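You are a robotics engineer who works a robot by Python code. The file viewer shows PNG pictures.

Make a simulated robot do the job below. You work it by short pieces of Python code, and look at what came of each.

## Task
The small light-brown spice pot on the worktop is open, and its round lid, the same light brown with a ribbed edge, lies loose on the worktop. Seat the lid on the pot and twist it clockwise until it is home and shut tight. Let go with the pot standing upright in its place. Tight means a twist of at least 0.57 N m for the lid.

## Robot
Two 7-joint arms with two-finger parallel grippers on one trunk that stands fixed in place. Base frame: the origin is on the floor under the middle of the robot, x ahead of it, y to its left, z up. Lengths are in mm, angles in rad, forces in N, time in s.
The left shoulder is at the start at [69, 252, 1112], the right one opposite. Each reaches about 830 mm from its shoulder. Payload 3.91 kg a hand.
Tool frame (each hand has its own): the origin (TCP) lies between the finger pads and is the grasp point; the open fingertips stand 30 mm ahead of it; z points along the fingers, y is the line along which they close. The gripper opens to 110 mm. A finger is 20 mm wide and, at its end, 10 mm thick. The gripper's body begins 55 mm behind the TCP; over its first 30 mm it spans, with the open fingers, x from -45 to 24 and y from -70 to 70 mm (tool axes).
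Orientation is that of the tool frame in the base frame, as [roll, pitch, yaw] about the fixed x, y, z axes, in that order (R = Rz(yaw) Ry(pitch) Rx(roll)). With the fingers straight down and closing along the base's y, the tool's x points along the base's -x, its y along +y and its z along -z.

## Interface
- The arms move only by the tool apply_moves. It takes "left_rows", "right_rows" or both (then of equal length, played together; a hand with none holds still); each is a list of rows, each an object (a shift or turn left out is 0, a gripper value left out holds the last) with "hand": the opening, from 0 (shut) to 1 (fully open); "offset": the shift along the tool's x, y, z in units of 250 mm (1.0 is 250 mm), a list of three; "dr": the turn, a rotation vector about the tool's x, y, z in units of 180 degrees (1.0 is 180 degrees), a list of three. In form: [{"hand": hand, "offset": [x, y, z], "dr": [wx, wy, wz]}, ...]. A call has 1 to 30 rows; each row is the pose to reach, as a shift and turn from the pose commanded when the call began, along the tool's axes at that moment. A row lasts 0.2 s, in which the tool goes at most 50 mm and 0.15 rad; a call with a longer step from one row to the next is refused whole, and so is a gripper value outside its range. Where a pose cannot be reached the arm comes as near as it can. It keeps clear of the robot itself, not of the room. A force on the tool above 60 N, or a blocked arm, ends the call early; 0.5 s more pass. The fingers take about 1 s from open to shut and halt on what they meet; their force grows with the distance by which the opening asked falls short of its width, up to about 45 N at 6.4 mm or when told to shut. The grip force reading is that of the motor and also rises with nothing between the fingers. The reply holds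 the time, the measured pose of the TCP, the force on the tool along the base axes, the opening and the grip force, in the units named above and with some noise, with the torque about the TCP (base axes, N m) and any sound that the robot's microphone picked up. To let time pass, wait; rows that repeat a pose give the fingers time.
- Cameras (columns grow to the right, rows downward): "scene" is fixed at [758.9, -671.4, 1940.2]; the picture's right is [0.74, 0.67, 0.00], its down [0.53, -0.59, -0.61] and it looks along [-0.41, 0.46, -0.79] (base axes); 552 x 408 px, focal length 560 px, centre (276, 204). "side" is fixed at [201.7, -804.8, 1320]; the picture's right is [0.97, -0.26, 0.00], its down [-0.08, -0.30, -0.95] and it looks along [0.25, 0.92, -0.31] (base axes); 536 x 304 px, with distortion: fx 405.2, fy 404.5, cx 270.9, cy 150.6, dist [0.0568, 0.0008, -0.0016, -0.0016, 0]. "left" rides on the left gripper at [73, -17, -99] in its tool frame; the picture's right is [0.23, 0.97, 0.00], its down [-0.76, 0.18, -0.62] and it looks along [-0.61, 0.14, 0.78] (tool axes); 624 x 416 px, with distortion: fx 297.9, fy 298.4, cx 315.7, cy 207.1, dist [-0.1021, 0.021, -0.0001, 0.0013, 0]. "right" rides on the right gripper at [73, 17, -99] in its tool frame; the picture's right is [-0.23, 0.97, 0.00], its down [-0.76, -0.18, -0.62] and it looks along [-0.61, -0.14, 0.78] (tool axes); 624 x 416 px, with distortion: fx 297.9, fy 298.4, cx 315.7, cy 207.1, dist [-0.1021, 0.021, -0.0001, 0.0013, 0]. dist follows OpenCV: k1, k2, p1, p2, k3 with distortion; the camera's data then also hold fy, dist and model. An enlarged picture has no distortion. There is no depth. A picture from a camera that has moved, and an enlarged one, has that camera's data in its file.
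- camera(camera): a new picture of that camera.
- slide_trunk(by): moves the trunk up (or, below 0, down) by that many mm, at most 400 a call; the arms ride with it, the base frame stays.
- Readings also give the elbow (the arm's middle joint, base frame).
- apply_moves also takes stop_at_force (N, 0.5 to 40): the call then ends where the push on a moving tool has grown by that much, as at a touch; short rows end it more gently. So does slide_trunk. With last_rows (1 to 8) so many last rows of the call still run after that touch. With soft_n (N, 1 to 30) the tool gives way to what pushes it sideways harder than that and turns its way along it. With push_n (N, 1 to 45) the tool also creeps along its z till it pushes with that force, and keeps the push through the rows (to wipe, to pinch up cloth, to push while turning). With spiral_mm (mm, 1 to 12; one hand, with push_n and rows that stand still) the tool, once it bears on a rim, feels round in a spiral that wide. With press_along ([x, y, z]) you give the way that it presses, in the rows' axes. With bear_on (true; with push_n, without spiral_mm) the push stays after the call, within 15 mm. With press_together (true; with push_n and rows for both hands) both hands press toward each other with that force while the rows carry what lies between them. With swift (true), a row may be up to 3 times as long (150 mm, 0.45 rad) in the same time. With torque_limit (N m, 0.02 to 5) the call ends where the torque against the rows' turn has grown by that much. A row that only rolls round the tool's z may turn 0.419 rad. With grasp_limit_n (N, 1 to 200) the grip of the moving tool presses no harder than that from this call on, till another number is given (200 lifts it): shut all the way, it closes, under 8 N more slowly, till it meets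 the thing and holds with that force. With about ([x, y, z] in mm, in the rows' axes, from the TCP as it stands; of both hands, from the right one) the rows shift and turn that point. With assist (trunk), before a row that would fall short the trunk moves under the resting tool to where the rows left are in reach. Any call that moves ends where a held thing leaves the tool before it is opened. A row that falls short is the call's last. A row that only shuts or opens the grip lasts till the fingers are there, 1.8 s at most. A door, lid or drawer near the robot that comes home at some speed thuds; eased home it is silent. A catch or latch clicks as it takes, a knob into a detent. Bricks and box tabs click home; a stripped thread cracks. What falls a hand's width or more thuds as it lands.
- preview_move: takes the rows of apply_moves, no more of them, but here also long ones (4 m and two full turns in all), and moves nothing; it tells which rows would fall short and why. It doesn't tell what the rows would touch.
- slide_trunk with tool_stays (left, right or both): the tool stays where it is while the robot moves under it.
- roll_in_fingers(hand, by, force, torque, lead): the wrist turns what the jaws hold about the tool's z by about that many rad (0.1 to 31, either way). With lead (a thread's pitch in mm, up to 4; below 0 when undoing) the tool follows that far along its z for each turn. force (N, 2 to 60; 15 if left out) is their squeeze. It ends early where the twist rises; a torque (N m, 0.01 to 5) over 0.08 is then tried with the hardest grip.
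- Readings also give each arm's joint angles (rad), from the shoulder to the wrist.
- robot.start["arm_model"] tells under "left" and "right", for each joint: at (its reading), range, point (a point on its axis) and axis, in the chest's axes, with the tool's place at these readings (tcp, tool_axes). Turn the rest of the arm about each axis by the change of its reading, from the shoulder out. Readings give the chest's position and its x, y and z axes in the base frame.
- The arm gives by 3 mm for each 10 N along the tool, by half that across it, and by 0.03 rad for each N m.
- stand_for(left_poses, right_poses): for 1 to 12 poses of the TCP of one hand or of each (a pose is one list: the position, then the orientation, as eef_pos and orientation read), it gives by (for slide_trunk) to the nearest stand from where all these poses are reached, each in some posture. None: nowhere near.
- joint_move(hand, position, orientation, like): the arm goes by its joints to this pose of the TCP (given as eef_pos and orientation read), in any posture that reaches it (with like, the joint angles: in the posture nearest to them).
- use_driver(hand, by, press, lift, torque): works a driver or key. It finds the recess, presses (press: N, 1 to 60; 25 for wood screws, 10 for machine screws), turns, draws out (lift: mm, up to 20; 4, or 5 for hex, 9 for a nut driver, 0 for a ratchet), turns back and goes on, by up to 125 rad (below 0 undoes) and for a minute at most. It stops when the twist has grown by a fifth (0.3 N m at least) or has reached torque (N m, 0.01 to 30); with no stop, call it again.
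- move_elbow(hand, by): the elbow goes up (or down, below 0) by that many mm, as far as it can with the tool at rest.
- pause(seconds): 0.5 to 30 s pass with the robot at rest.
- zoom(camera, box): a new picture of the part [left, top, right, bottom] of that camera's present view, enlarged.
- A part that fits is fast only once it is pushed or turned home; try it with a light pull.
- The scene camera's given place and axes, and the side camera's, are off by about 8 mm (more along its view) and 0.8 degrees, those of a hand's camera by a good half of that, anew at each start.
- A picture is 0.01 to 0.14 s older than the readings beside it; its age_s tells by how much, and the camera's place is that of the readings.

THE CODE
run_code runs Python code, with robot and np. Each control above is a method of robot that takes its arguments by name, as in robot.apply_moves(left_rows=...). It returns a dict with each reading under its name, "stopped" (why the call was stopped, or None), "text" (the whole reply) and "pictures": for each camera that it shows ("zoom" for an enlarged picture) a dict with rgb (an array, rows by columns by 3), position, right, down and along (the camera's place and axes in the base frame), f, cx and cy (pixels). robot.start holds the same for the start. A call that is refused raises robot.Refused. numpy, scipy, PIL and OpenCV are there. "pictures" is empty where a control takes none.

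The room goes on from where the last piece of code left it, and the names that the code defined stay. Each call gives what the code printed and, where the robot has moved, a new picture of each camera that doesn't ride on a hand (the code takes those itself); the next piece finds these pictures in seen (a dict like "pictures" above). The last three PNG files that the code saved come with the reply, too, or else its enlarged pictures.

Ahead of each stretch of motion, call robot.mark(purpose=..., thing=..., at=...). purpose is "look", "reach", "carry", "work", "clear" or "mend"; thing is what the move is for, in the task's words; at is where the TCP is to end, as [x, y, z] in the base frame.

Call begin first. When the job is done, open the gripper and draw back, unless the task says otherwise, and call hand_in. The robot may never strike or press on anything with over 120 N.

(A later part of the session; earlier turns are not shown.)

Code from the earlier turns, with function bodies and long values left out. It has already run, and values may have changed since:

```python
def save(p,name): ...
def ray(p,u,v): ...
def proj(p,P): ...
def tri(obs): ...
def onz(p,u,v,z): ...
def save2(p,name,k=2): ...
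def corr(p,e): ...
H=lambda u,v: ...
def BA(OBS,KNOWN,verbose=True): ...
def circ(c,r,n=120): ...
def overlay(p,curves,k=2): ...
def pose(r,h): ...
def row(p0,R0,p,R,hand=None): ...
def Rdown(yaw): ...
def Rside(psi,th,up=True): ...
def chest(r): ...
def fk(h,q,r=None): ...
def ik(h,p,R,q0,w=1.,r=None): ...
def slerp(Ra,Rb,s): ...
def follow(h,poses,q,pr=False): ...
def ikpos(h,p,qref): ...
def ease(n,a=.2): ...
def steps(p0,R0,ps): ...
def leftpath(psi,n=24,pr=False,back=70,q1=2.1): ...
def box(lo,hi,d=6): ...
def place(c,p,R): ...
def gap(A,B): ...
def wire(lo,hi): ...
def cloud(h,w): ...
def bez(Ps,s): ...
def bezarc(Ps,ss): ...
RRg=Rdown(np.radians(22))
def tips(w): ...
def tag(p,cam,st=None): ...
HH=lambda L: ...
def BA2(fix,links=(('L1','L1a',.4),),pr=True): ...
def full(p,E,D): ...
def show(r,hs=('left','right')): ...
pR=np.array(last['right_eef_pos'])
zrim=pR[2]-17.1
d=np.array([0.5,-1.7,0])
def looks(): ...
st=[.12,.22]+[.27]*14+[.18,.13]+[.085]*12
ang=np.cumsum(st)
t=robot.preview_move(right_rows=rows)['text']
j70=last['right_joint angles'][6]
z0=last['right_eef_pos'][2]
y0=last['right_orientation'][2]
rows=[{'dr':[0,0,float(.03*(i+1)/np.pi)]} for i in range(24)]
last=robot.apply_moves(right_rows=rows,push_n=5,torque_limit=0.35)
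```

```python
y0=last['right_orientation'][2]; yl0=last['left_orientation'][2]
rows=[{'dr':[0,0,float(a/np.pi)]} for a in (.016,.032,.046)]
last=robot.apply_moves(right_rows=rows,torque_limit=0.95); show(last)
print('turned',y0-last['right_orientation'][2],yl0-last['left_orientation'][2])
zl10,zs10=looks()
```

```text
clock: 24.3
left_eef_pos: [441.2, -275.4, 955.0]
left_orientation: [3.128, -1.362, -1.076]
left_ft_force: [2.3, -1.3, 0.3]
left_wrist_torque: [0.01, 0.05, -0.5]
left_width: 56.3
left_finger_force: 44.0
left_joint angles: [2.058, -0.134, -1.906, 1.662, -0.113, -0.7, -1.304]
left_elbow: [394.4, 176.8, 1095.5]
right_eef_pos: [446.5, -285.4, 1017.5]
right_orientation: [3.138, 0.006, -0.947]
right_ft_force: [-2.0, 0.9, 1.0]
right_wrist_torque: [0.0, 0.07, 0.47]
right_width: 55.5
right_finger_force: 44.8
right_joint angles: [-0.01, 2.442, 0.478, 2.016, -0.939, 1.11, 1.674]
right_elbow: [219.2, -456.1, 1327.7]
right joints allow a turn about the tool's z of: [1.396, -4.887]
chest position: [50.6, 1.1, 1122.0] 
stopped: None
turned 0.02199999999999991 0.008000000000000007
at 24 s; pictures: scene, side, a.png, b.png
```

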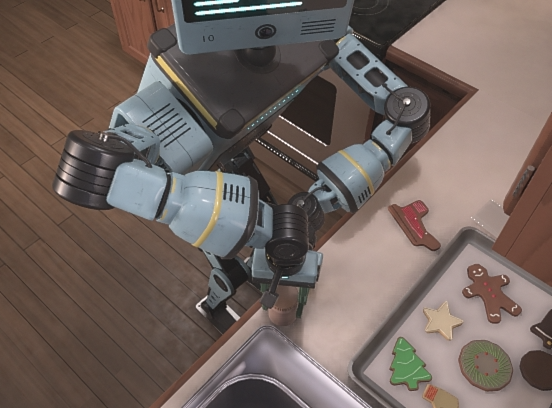

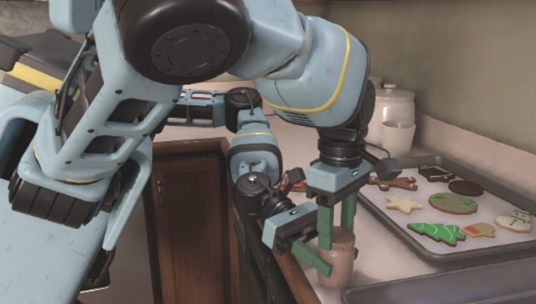

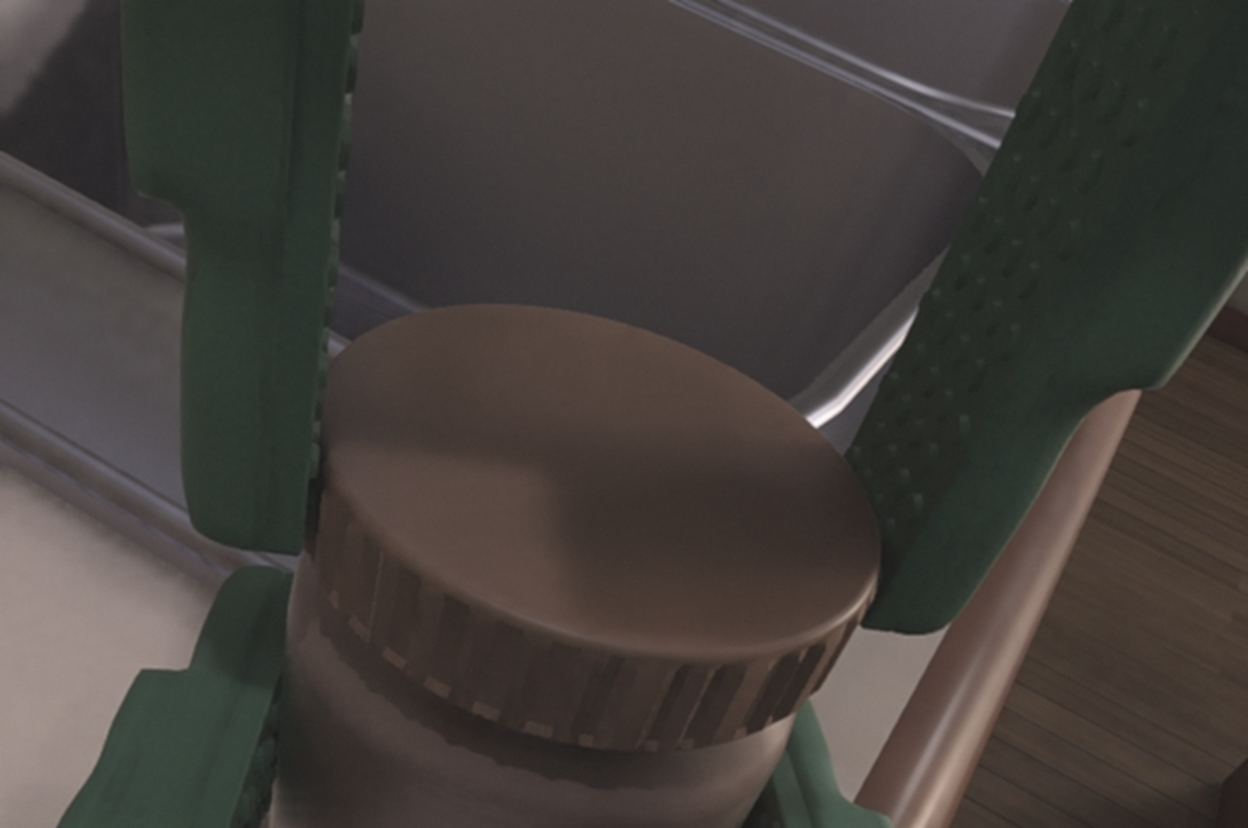

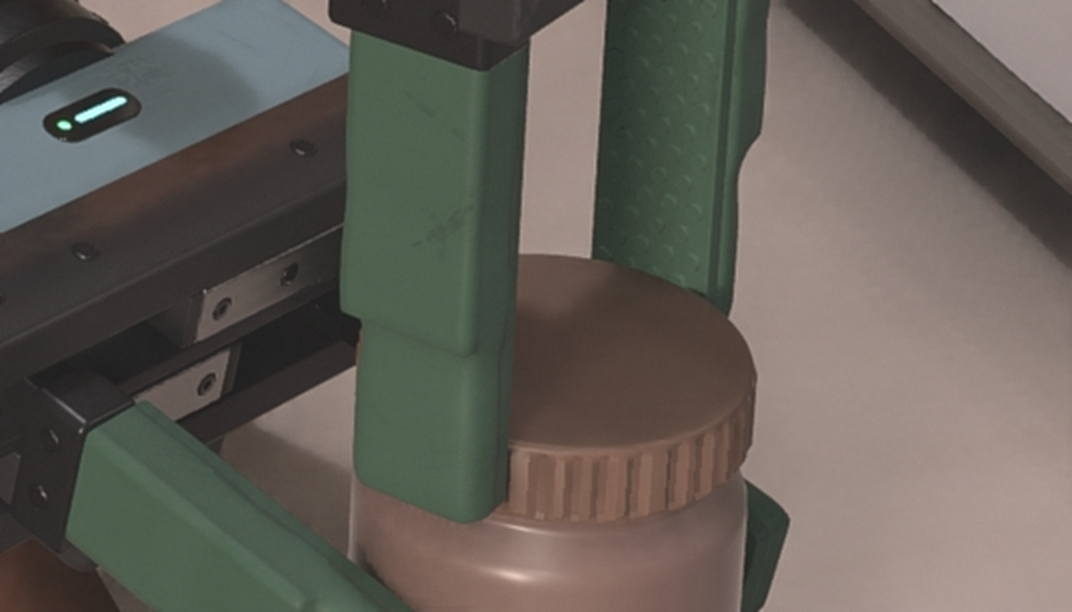

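```python
y0=last['right_orientation'][2]; yl0=last['left_orientation'][2]
rows=[{'dr':[0,0,float(a/np.pi)]} for a in (.016,.031)]
last=robot.apply_moves(right_rows=rows,torque_limit=0.7); show(last)
print('turned',y0-last['right_orientation'][2],yl0-last['left_orientation'][2])
zl11,zs11=looks()
```

```text
clock: 24.9
left_eef_pos: [442.2, -273.8, 956.1]
left_orientation: [3.141, -1.363, -1.091]
left_ft_force: [1.6, -0.5, 0.5]
left_wrist_torque: [-0.06, 0.02, -0.6]
left_width: 56.3
left_finger_force: 44.2
left_joint angles: [2.054, -0.134, -1.908, 1.66, -0.12, -0.698, -1.302]
left_elbow: [394.4, 176.8, 1095.5]
right_eef_pos: [448.5, -285.8, 1015.9]
right_orientation: [3.141, 0.004, -0.976]
right_ft_force: [-1.4, -0.5, 2.7]
right_wrist_torque: [-0.01, 0.01, 0.63]
right_width: 55.5
right_finger_force: 44.9
right_joint angles: [-0.038, 2.402, 0.527, 2.019, -0.983, 1.143, 1.737]
right_elbow: [224.7, -465.4, 1319.2]
right joints allow a turn about the tool's z of: [1.396, -4.887]
chest position: [52.2, -0.7, 1121.7] 
stopped: None
turned 0.029000000000000026 0.014999999999999902
at 25 s; pictures: scene, side, a.png, b.png
```

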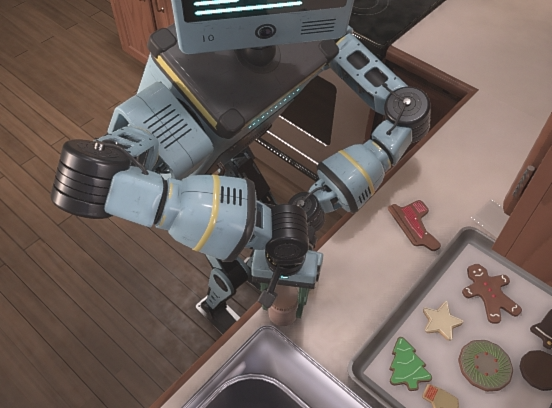

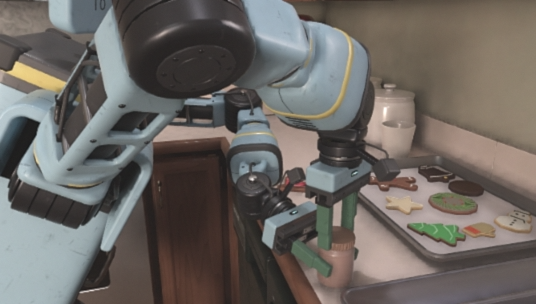

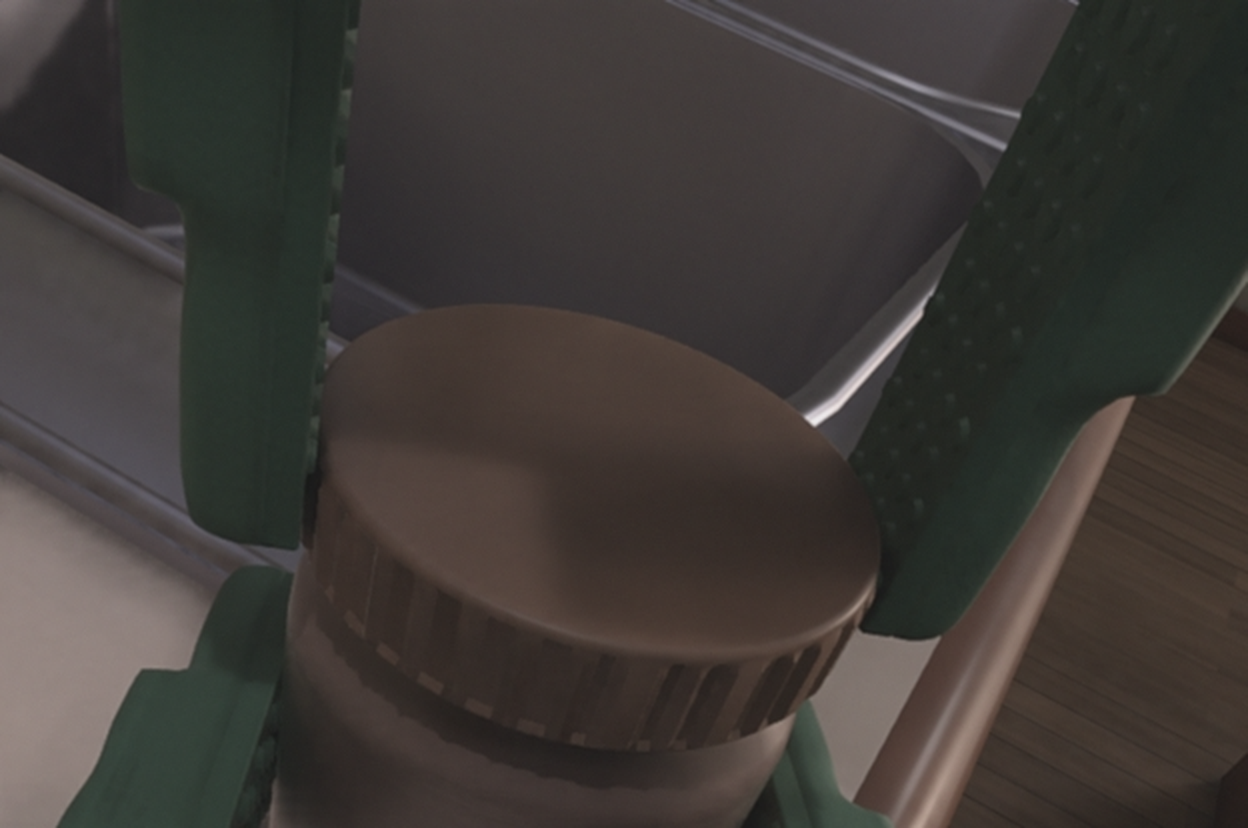

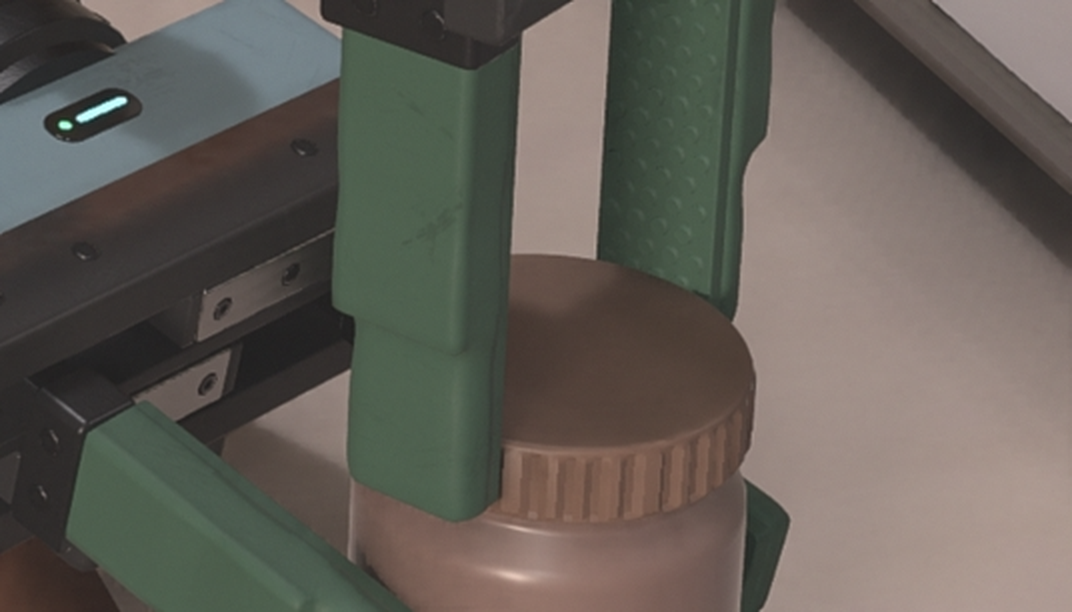

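```python
y0=last['right_orientation'][2]; yl0=last['left_orientation'][2]
rows=[{'dr':[0,0,float(a/np.pi)]} for a in (.03,.06,.09,.12)]
last=robot.apply_moves(right_rows=rows,torque_limit=0.33); show(last)
print('turned',y0-last['right_orientation'][2],yl0-last['left_orientation'][2])
zl12,zs12=looks()
```

```text
clock: 26.2
left_eef_pos: [442.5, -273.8, 956.2]
left_orientation: [3.126, -1.359, -1.084]
left_ft_force: [1.9, -0.3, 0.6]
left_wrist_torque: [0.04, 0.06, -0.87]
left_width: 56.3
left_finger_force: 44.9
left_joint angles: [2.056, -0.131, -1.906, 1.658, -0.119, -0.684, -1.302]
left_elbow: [395.3, 183.3, 1098.7]
right_eef_pos: [449.0, -285.9, 1015.9]
right_orientation: [3.138, 0.005, -1.09]
right_ft_force: [-3.2, 0.4, -0.2]
right_wrist_torque: [-0.03, 0.03, 0.89]
right_width: 55.5
right_finger_force: 44.6
right_joint angles: [-0.082, 2.356, 0.595, 2.014, -1.023, 1.197, 1.878]
right_elbow: [224.3, -477.4, 1303.9]
right joints allow a turn about the tool's z of: [1.222, -5.061]
chest position: [52.2, -0.6, 1121.4] 
stopped: None
turned 0.1140000000000001 -0.006999999999999895
at 26 s; pictures: scene, side, a.png, b.png
```

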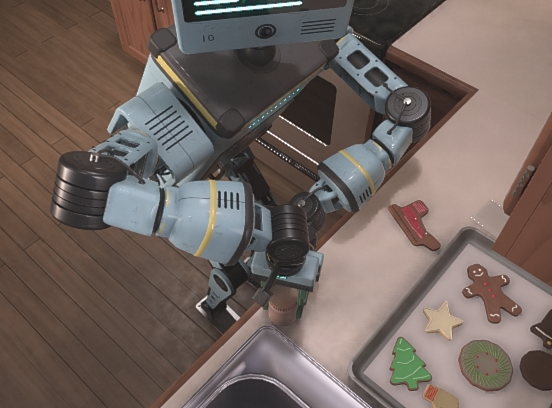

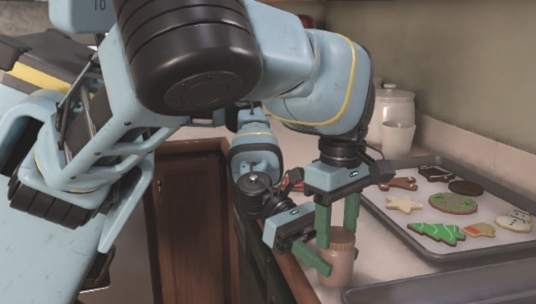

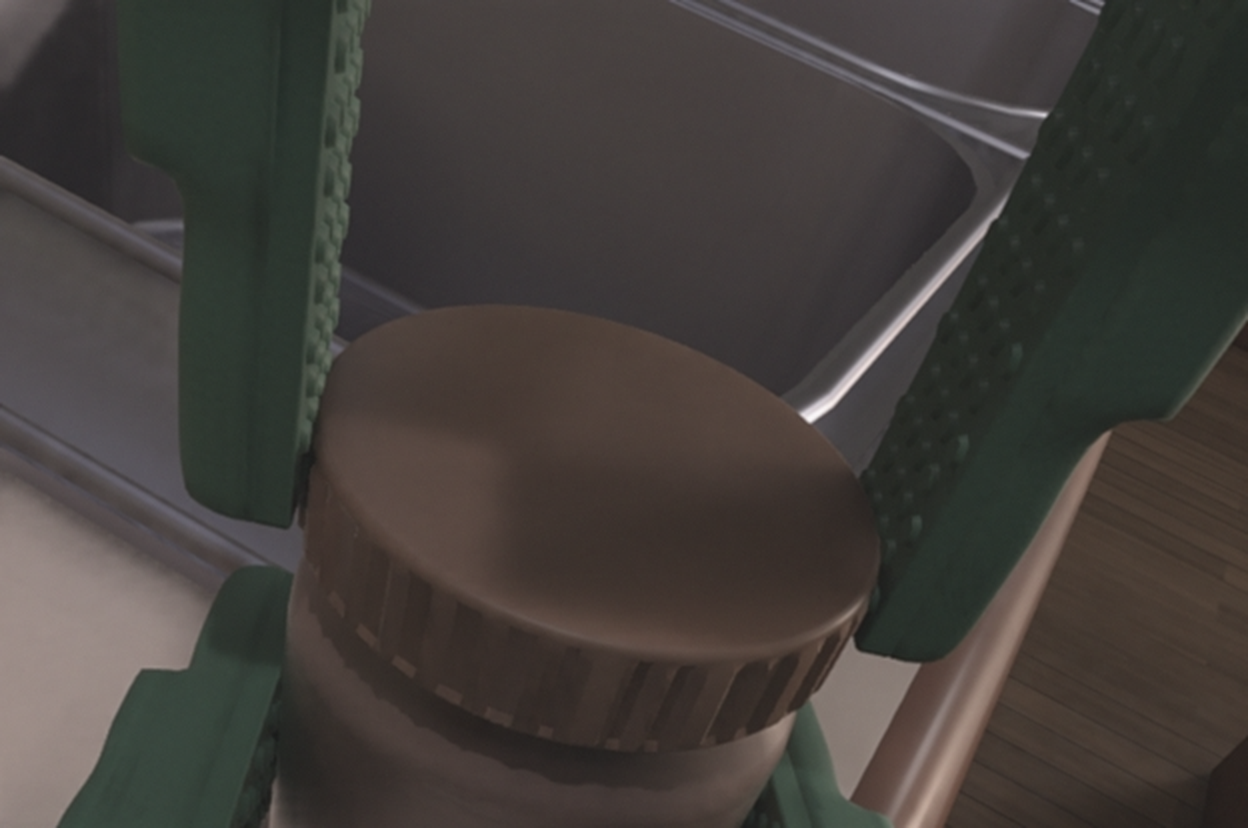

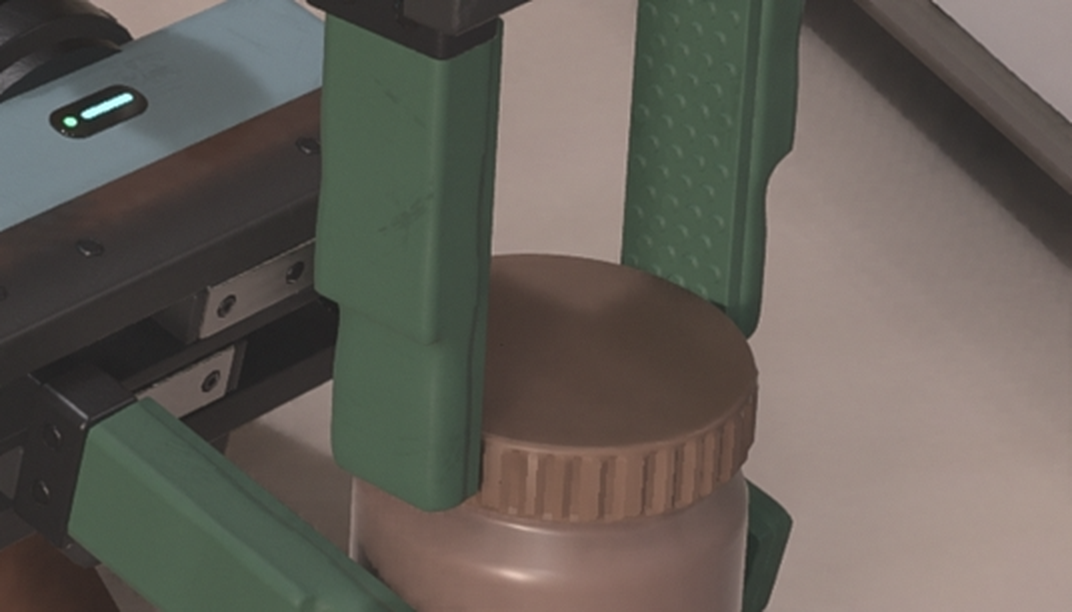

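```python
pR,RR=pose(last,'right'); pL,RL=pose(last,'left')
eR=pR+[0,0,130]; eL=pL-120*RL[:,2]+[0,0,10]
sR=np.r_[0,ease(7,.3),np.ones(3)]; sL=np.r_[np.zeros(4),ease(7,.3)]
rr=[row(pR,RR,pR+(eR-pR)*s,RR,(78+32*s)/110) for s in sR]
rl=[row(pL,RL,pL+(eL-pL)*s,RL,None if i==0 else (85+25*s)/110) for i,s in enumerate(sL)]
print([float(gap(place(cloud('left',85),pL+(eL-pL)*a,RL),place(cloud('right',78+32*b),pR+(eR-pR)*b,RR))) for a,b in zip(sL,sR)])
t=robot.preview_move(left_rows=rl,right_rows=rr)['text']; print(t)
if 'every row' in t:
    robot.mark(purpose='clear',thing='spice pot and lid',at=list(map(float,eR)))
    last=robot.apply_moves(left_rows=rl,right_rows=rr); show(last)
    f1=robot.zoom(camera='side',box=[295,215,395,300])['pictures']['zoom']; save2(f1,'a.png')
    f2=robot.zoom(camera='left',box=[215,40,410,185])['pictures']['zoom']; save2(f2,'b.png')
```

```text
[18.5, 24.9, 43.5, 68.2, 82.2, 103.8, 130.1, 140.2, 142.6, 146.9, 148.7]
every row is in reach
clock: 29.0
left_eef_pos: [386.1, -170.5, 991.2]
left_orientation: [-3.137, -1.364, -1.073]
left_ft_force: [-0.8, -0.9, 0.0]
left_wrist_torque: [-0.01, -0.04, -0.02]
left_width: 108.8
left_finger_force: 0.1
left_joint angles: [2.149, 0.126, -1.904, 2.162, -0.087, -0.944, -1.337]
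left_elbow: [404.1, 265.5, 1126.2]
right_eef_pos: [447.4, -285.6, 1144.6]
right_orientation: [3.14, 0.007, -1.117]
right_ft_force: [0.3, 0.3, 0.1]
right_wrist_torque: [-0.01, -0.01, 0.01]
right_width: 108.3
right_finger_force: 0.0
right_joint angles: [0.087, 2.402, 0.695, 1.817, -0.817, 1.489, 1.791]
right_elbow: [193.9, -461.7, 1340.6]
left joints allow a turn about the tool's z of: [1.396, -3.665]
right joints allow a turn about the tool's z of: [1.222, -5.061]
chest position: [52.3, -0.6, 1121.4] 
stopped: None
at 29 s; pictures: scene, side, a.png, b.png
```

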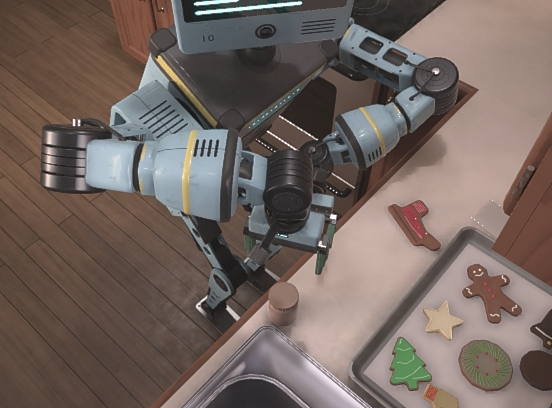

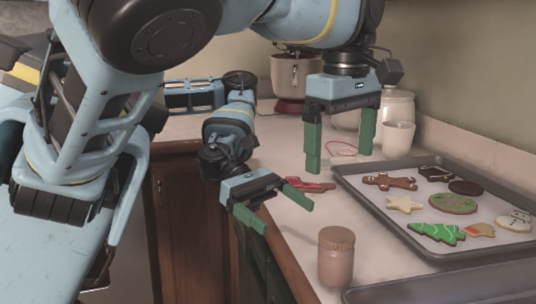

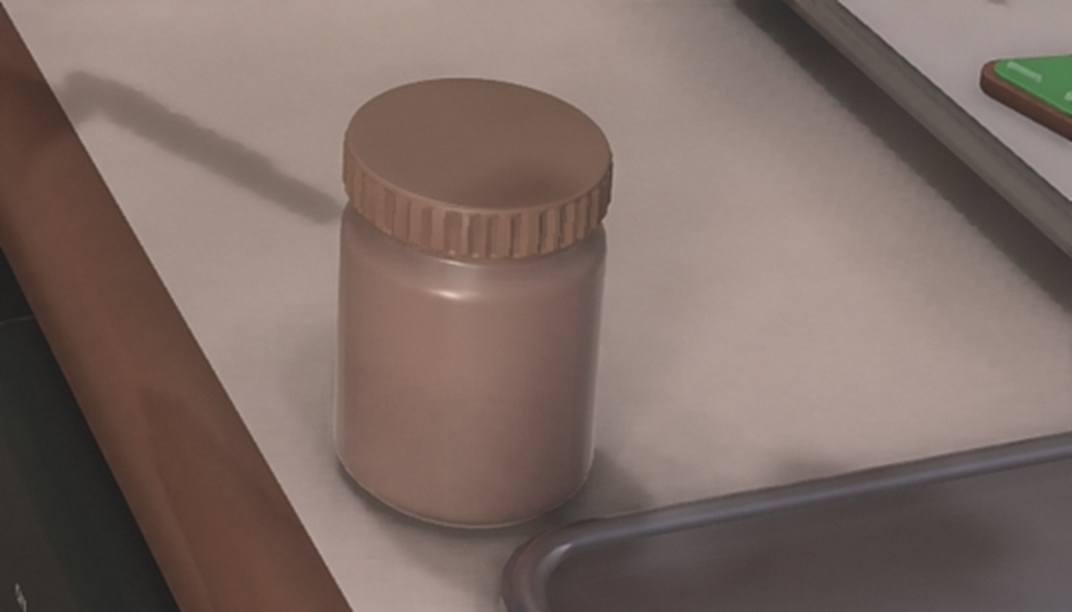

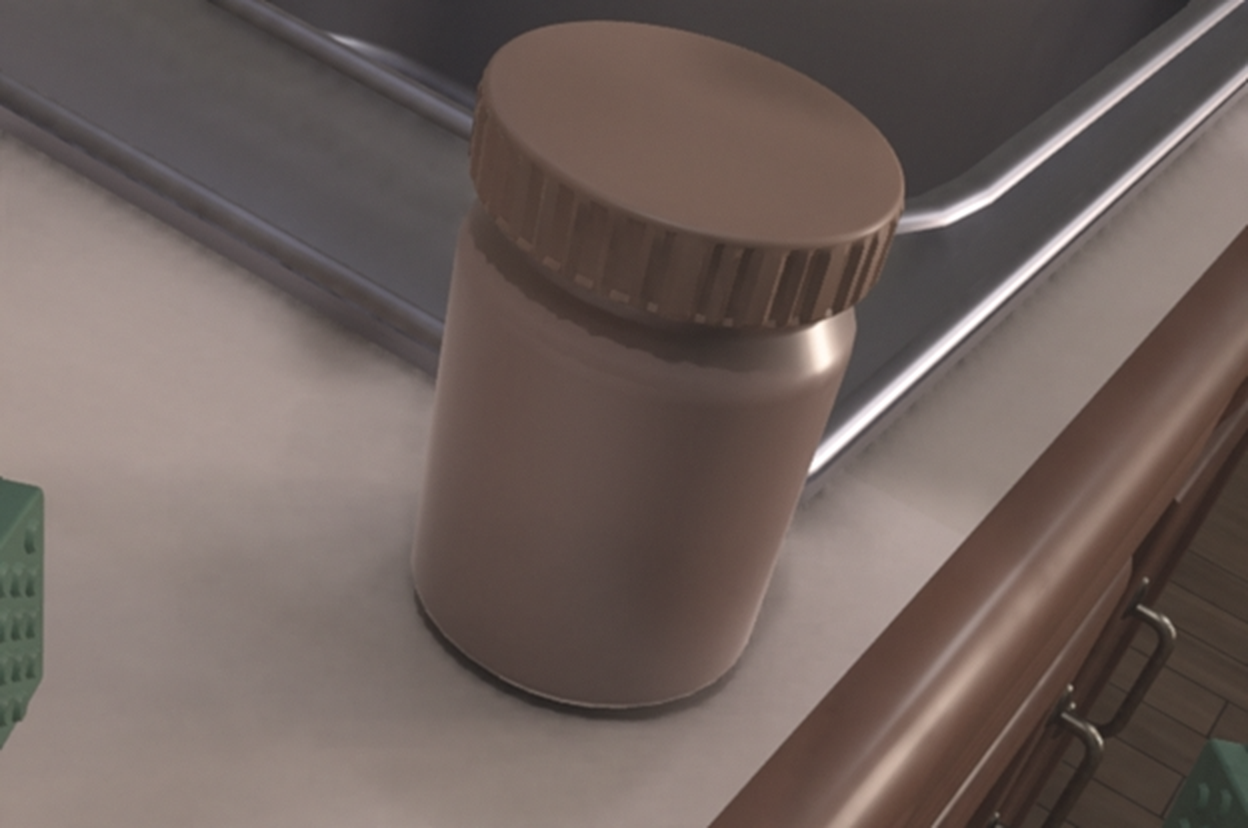

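Request:
hand_in()

```text
Handed in.
```

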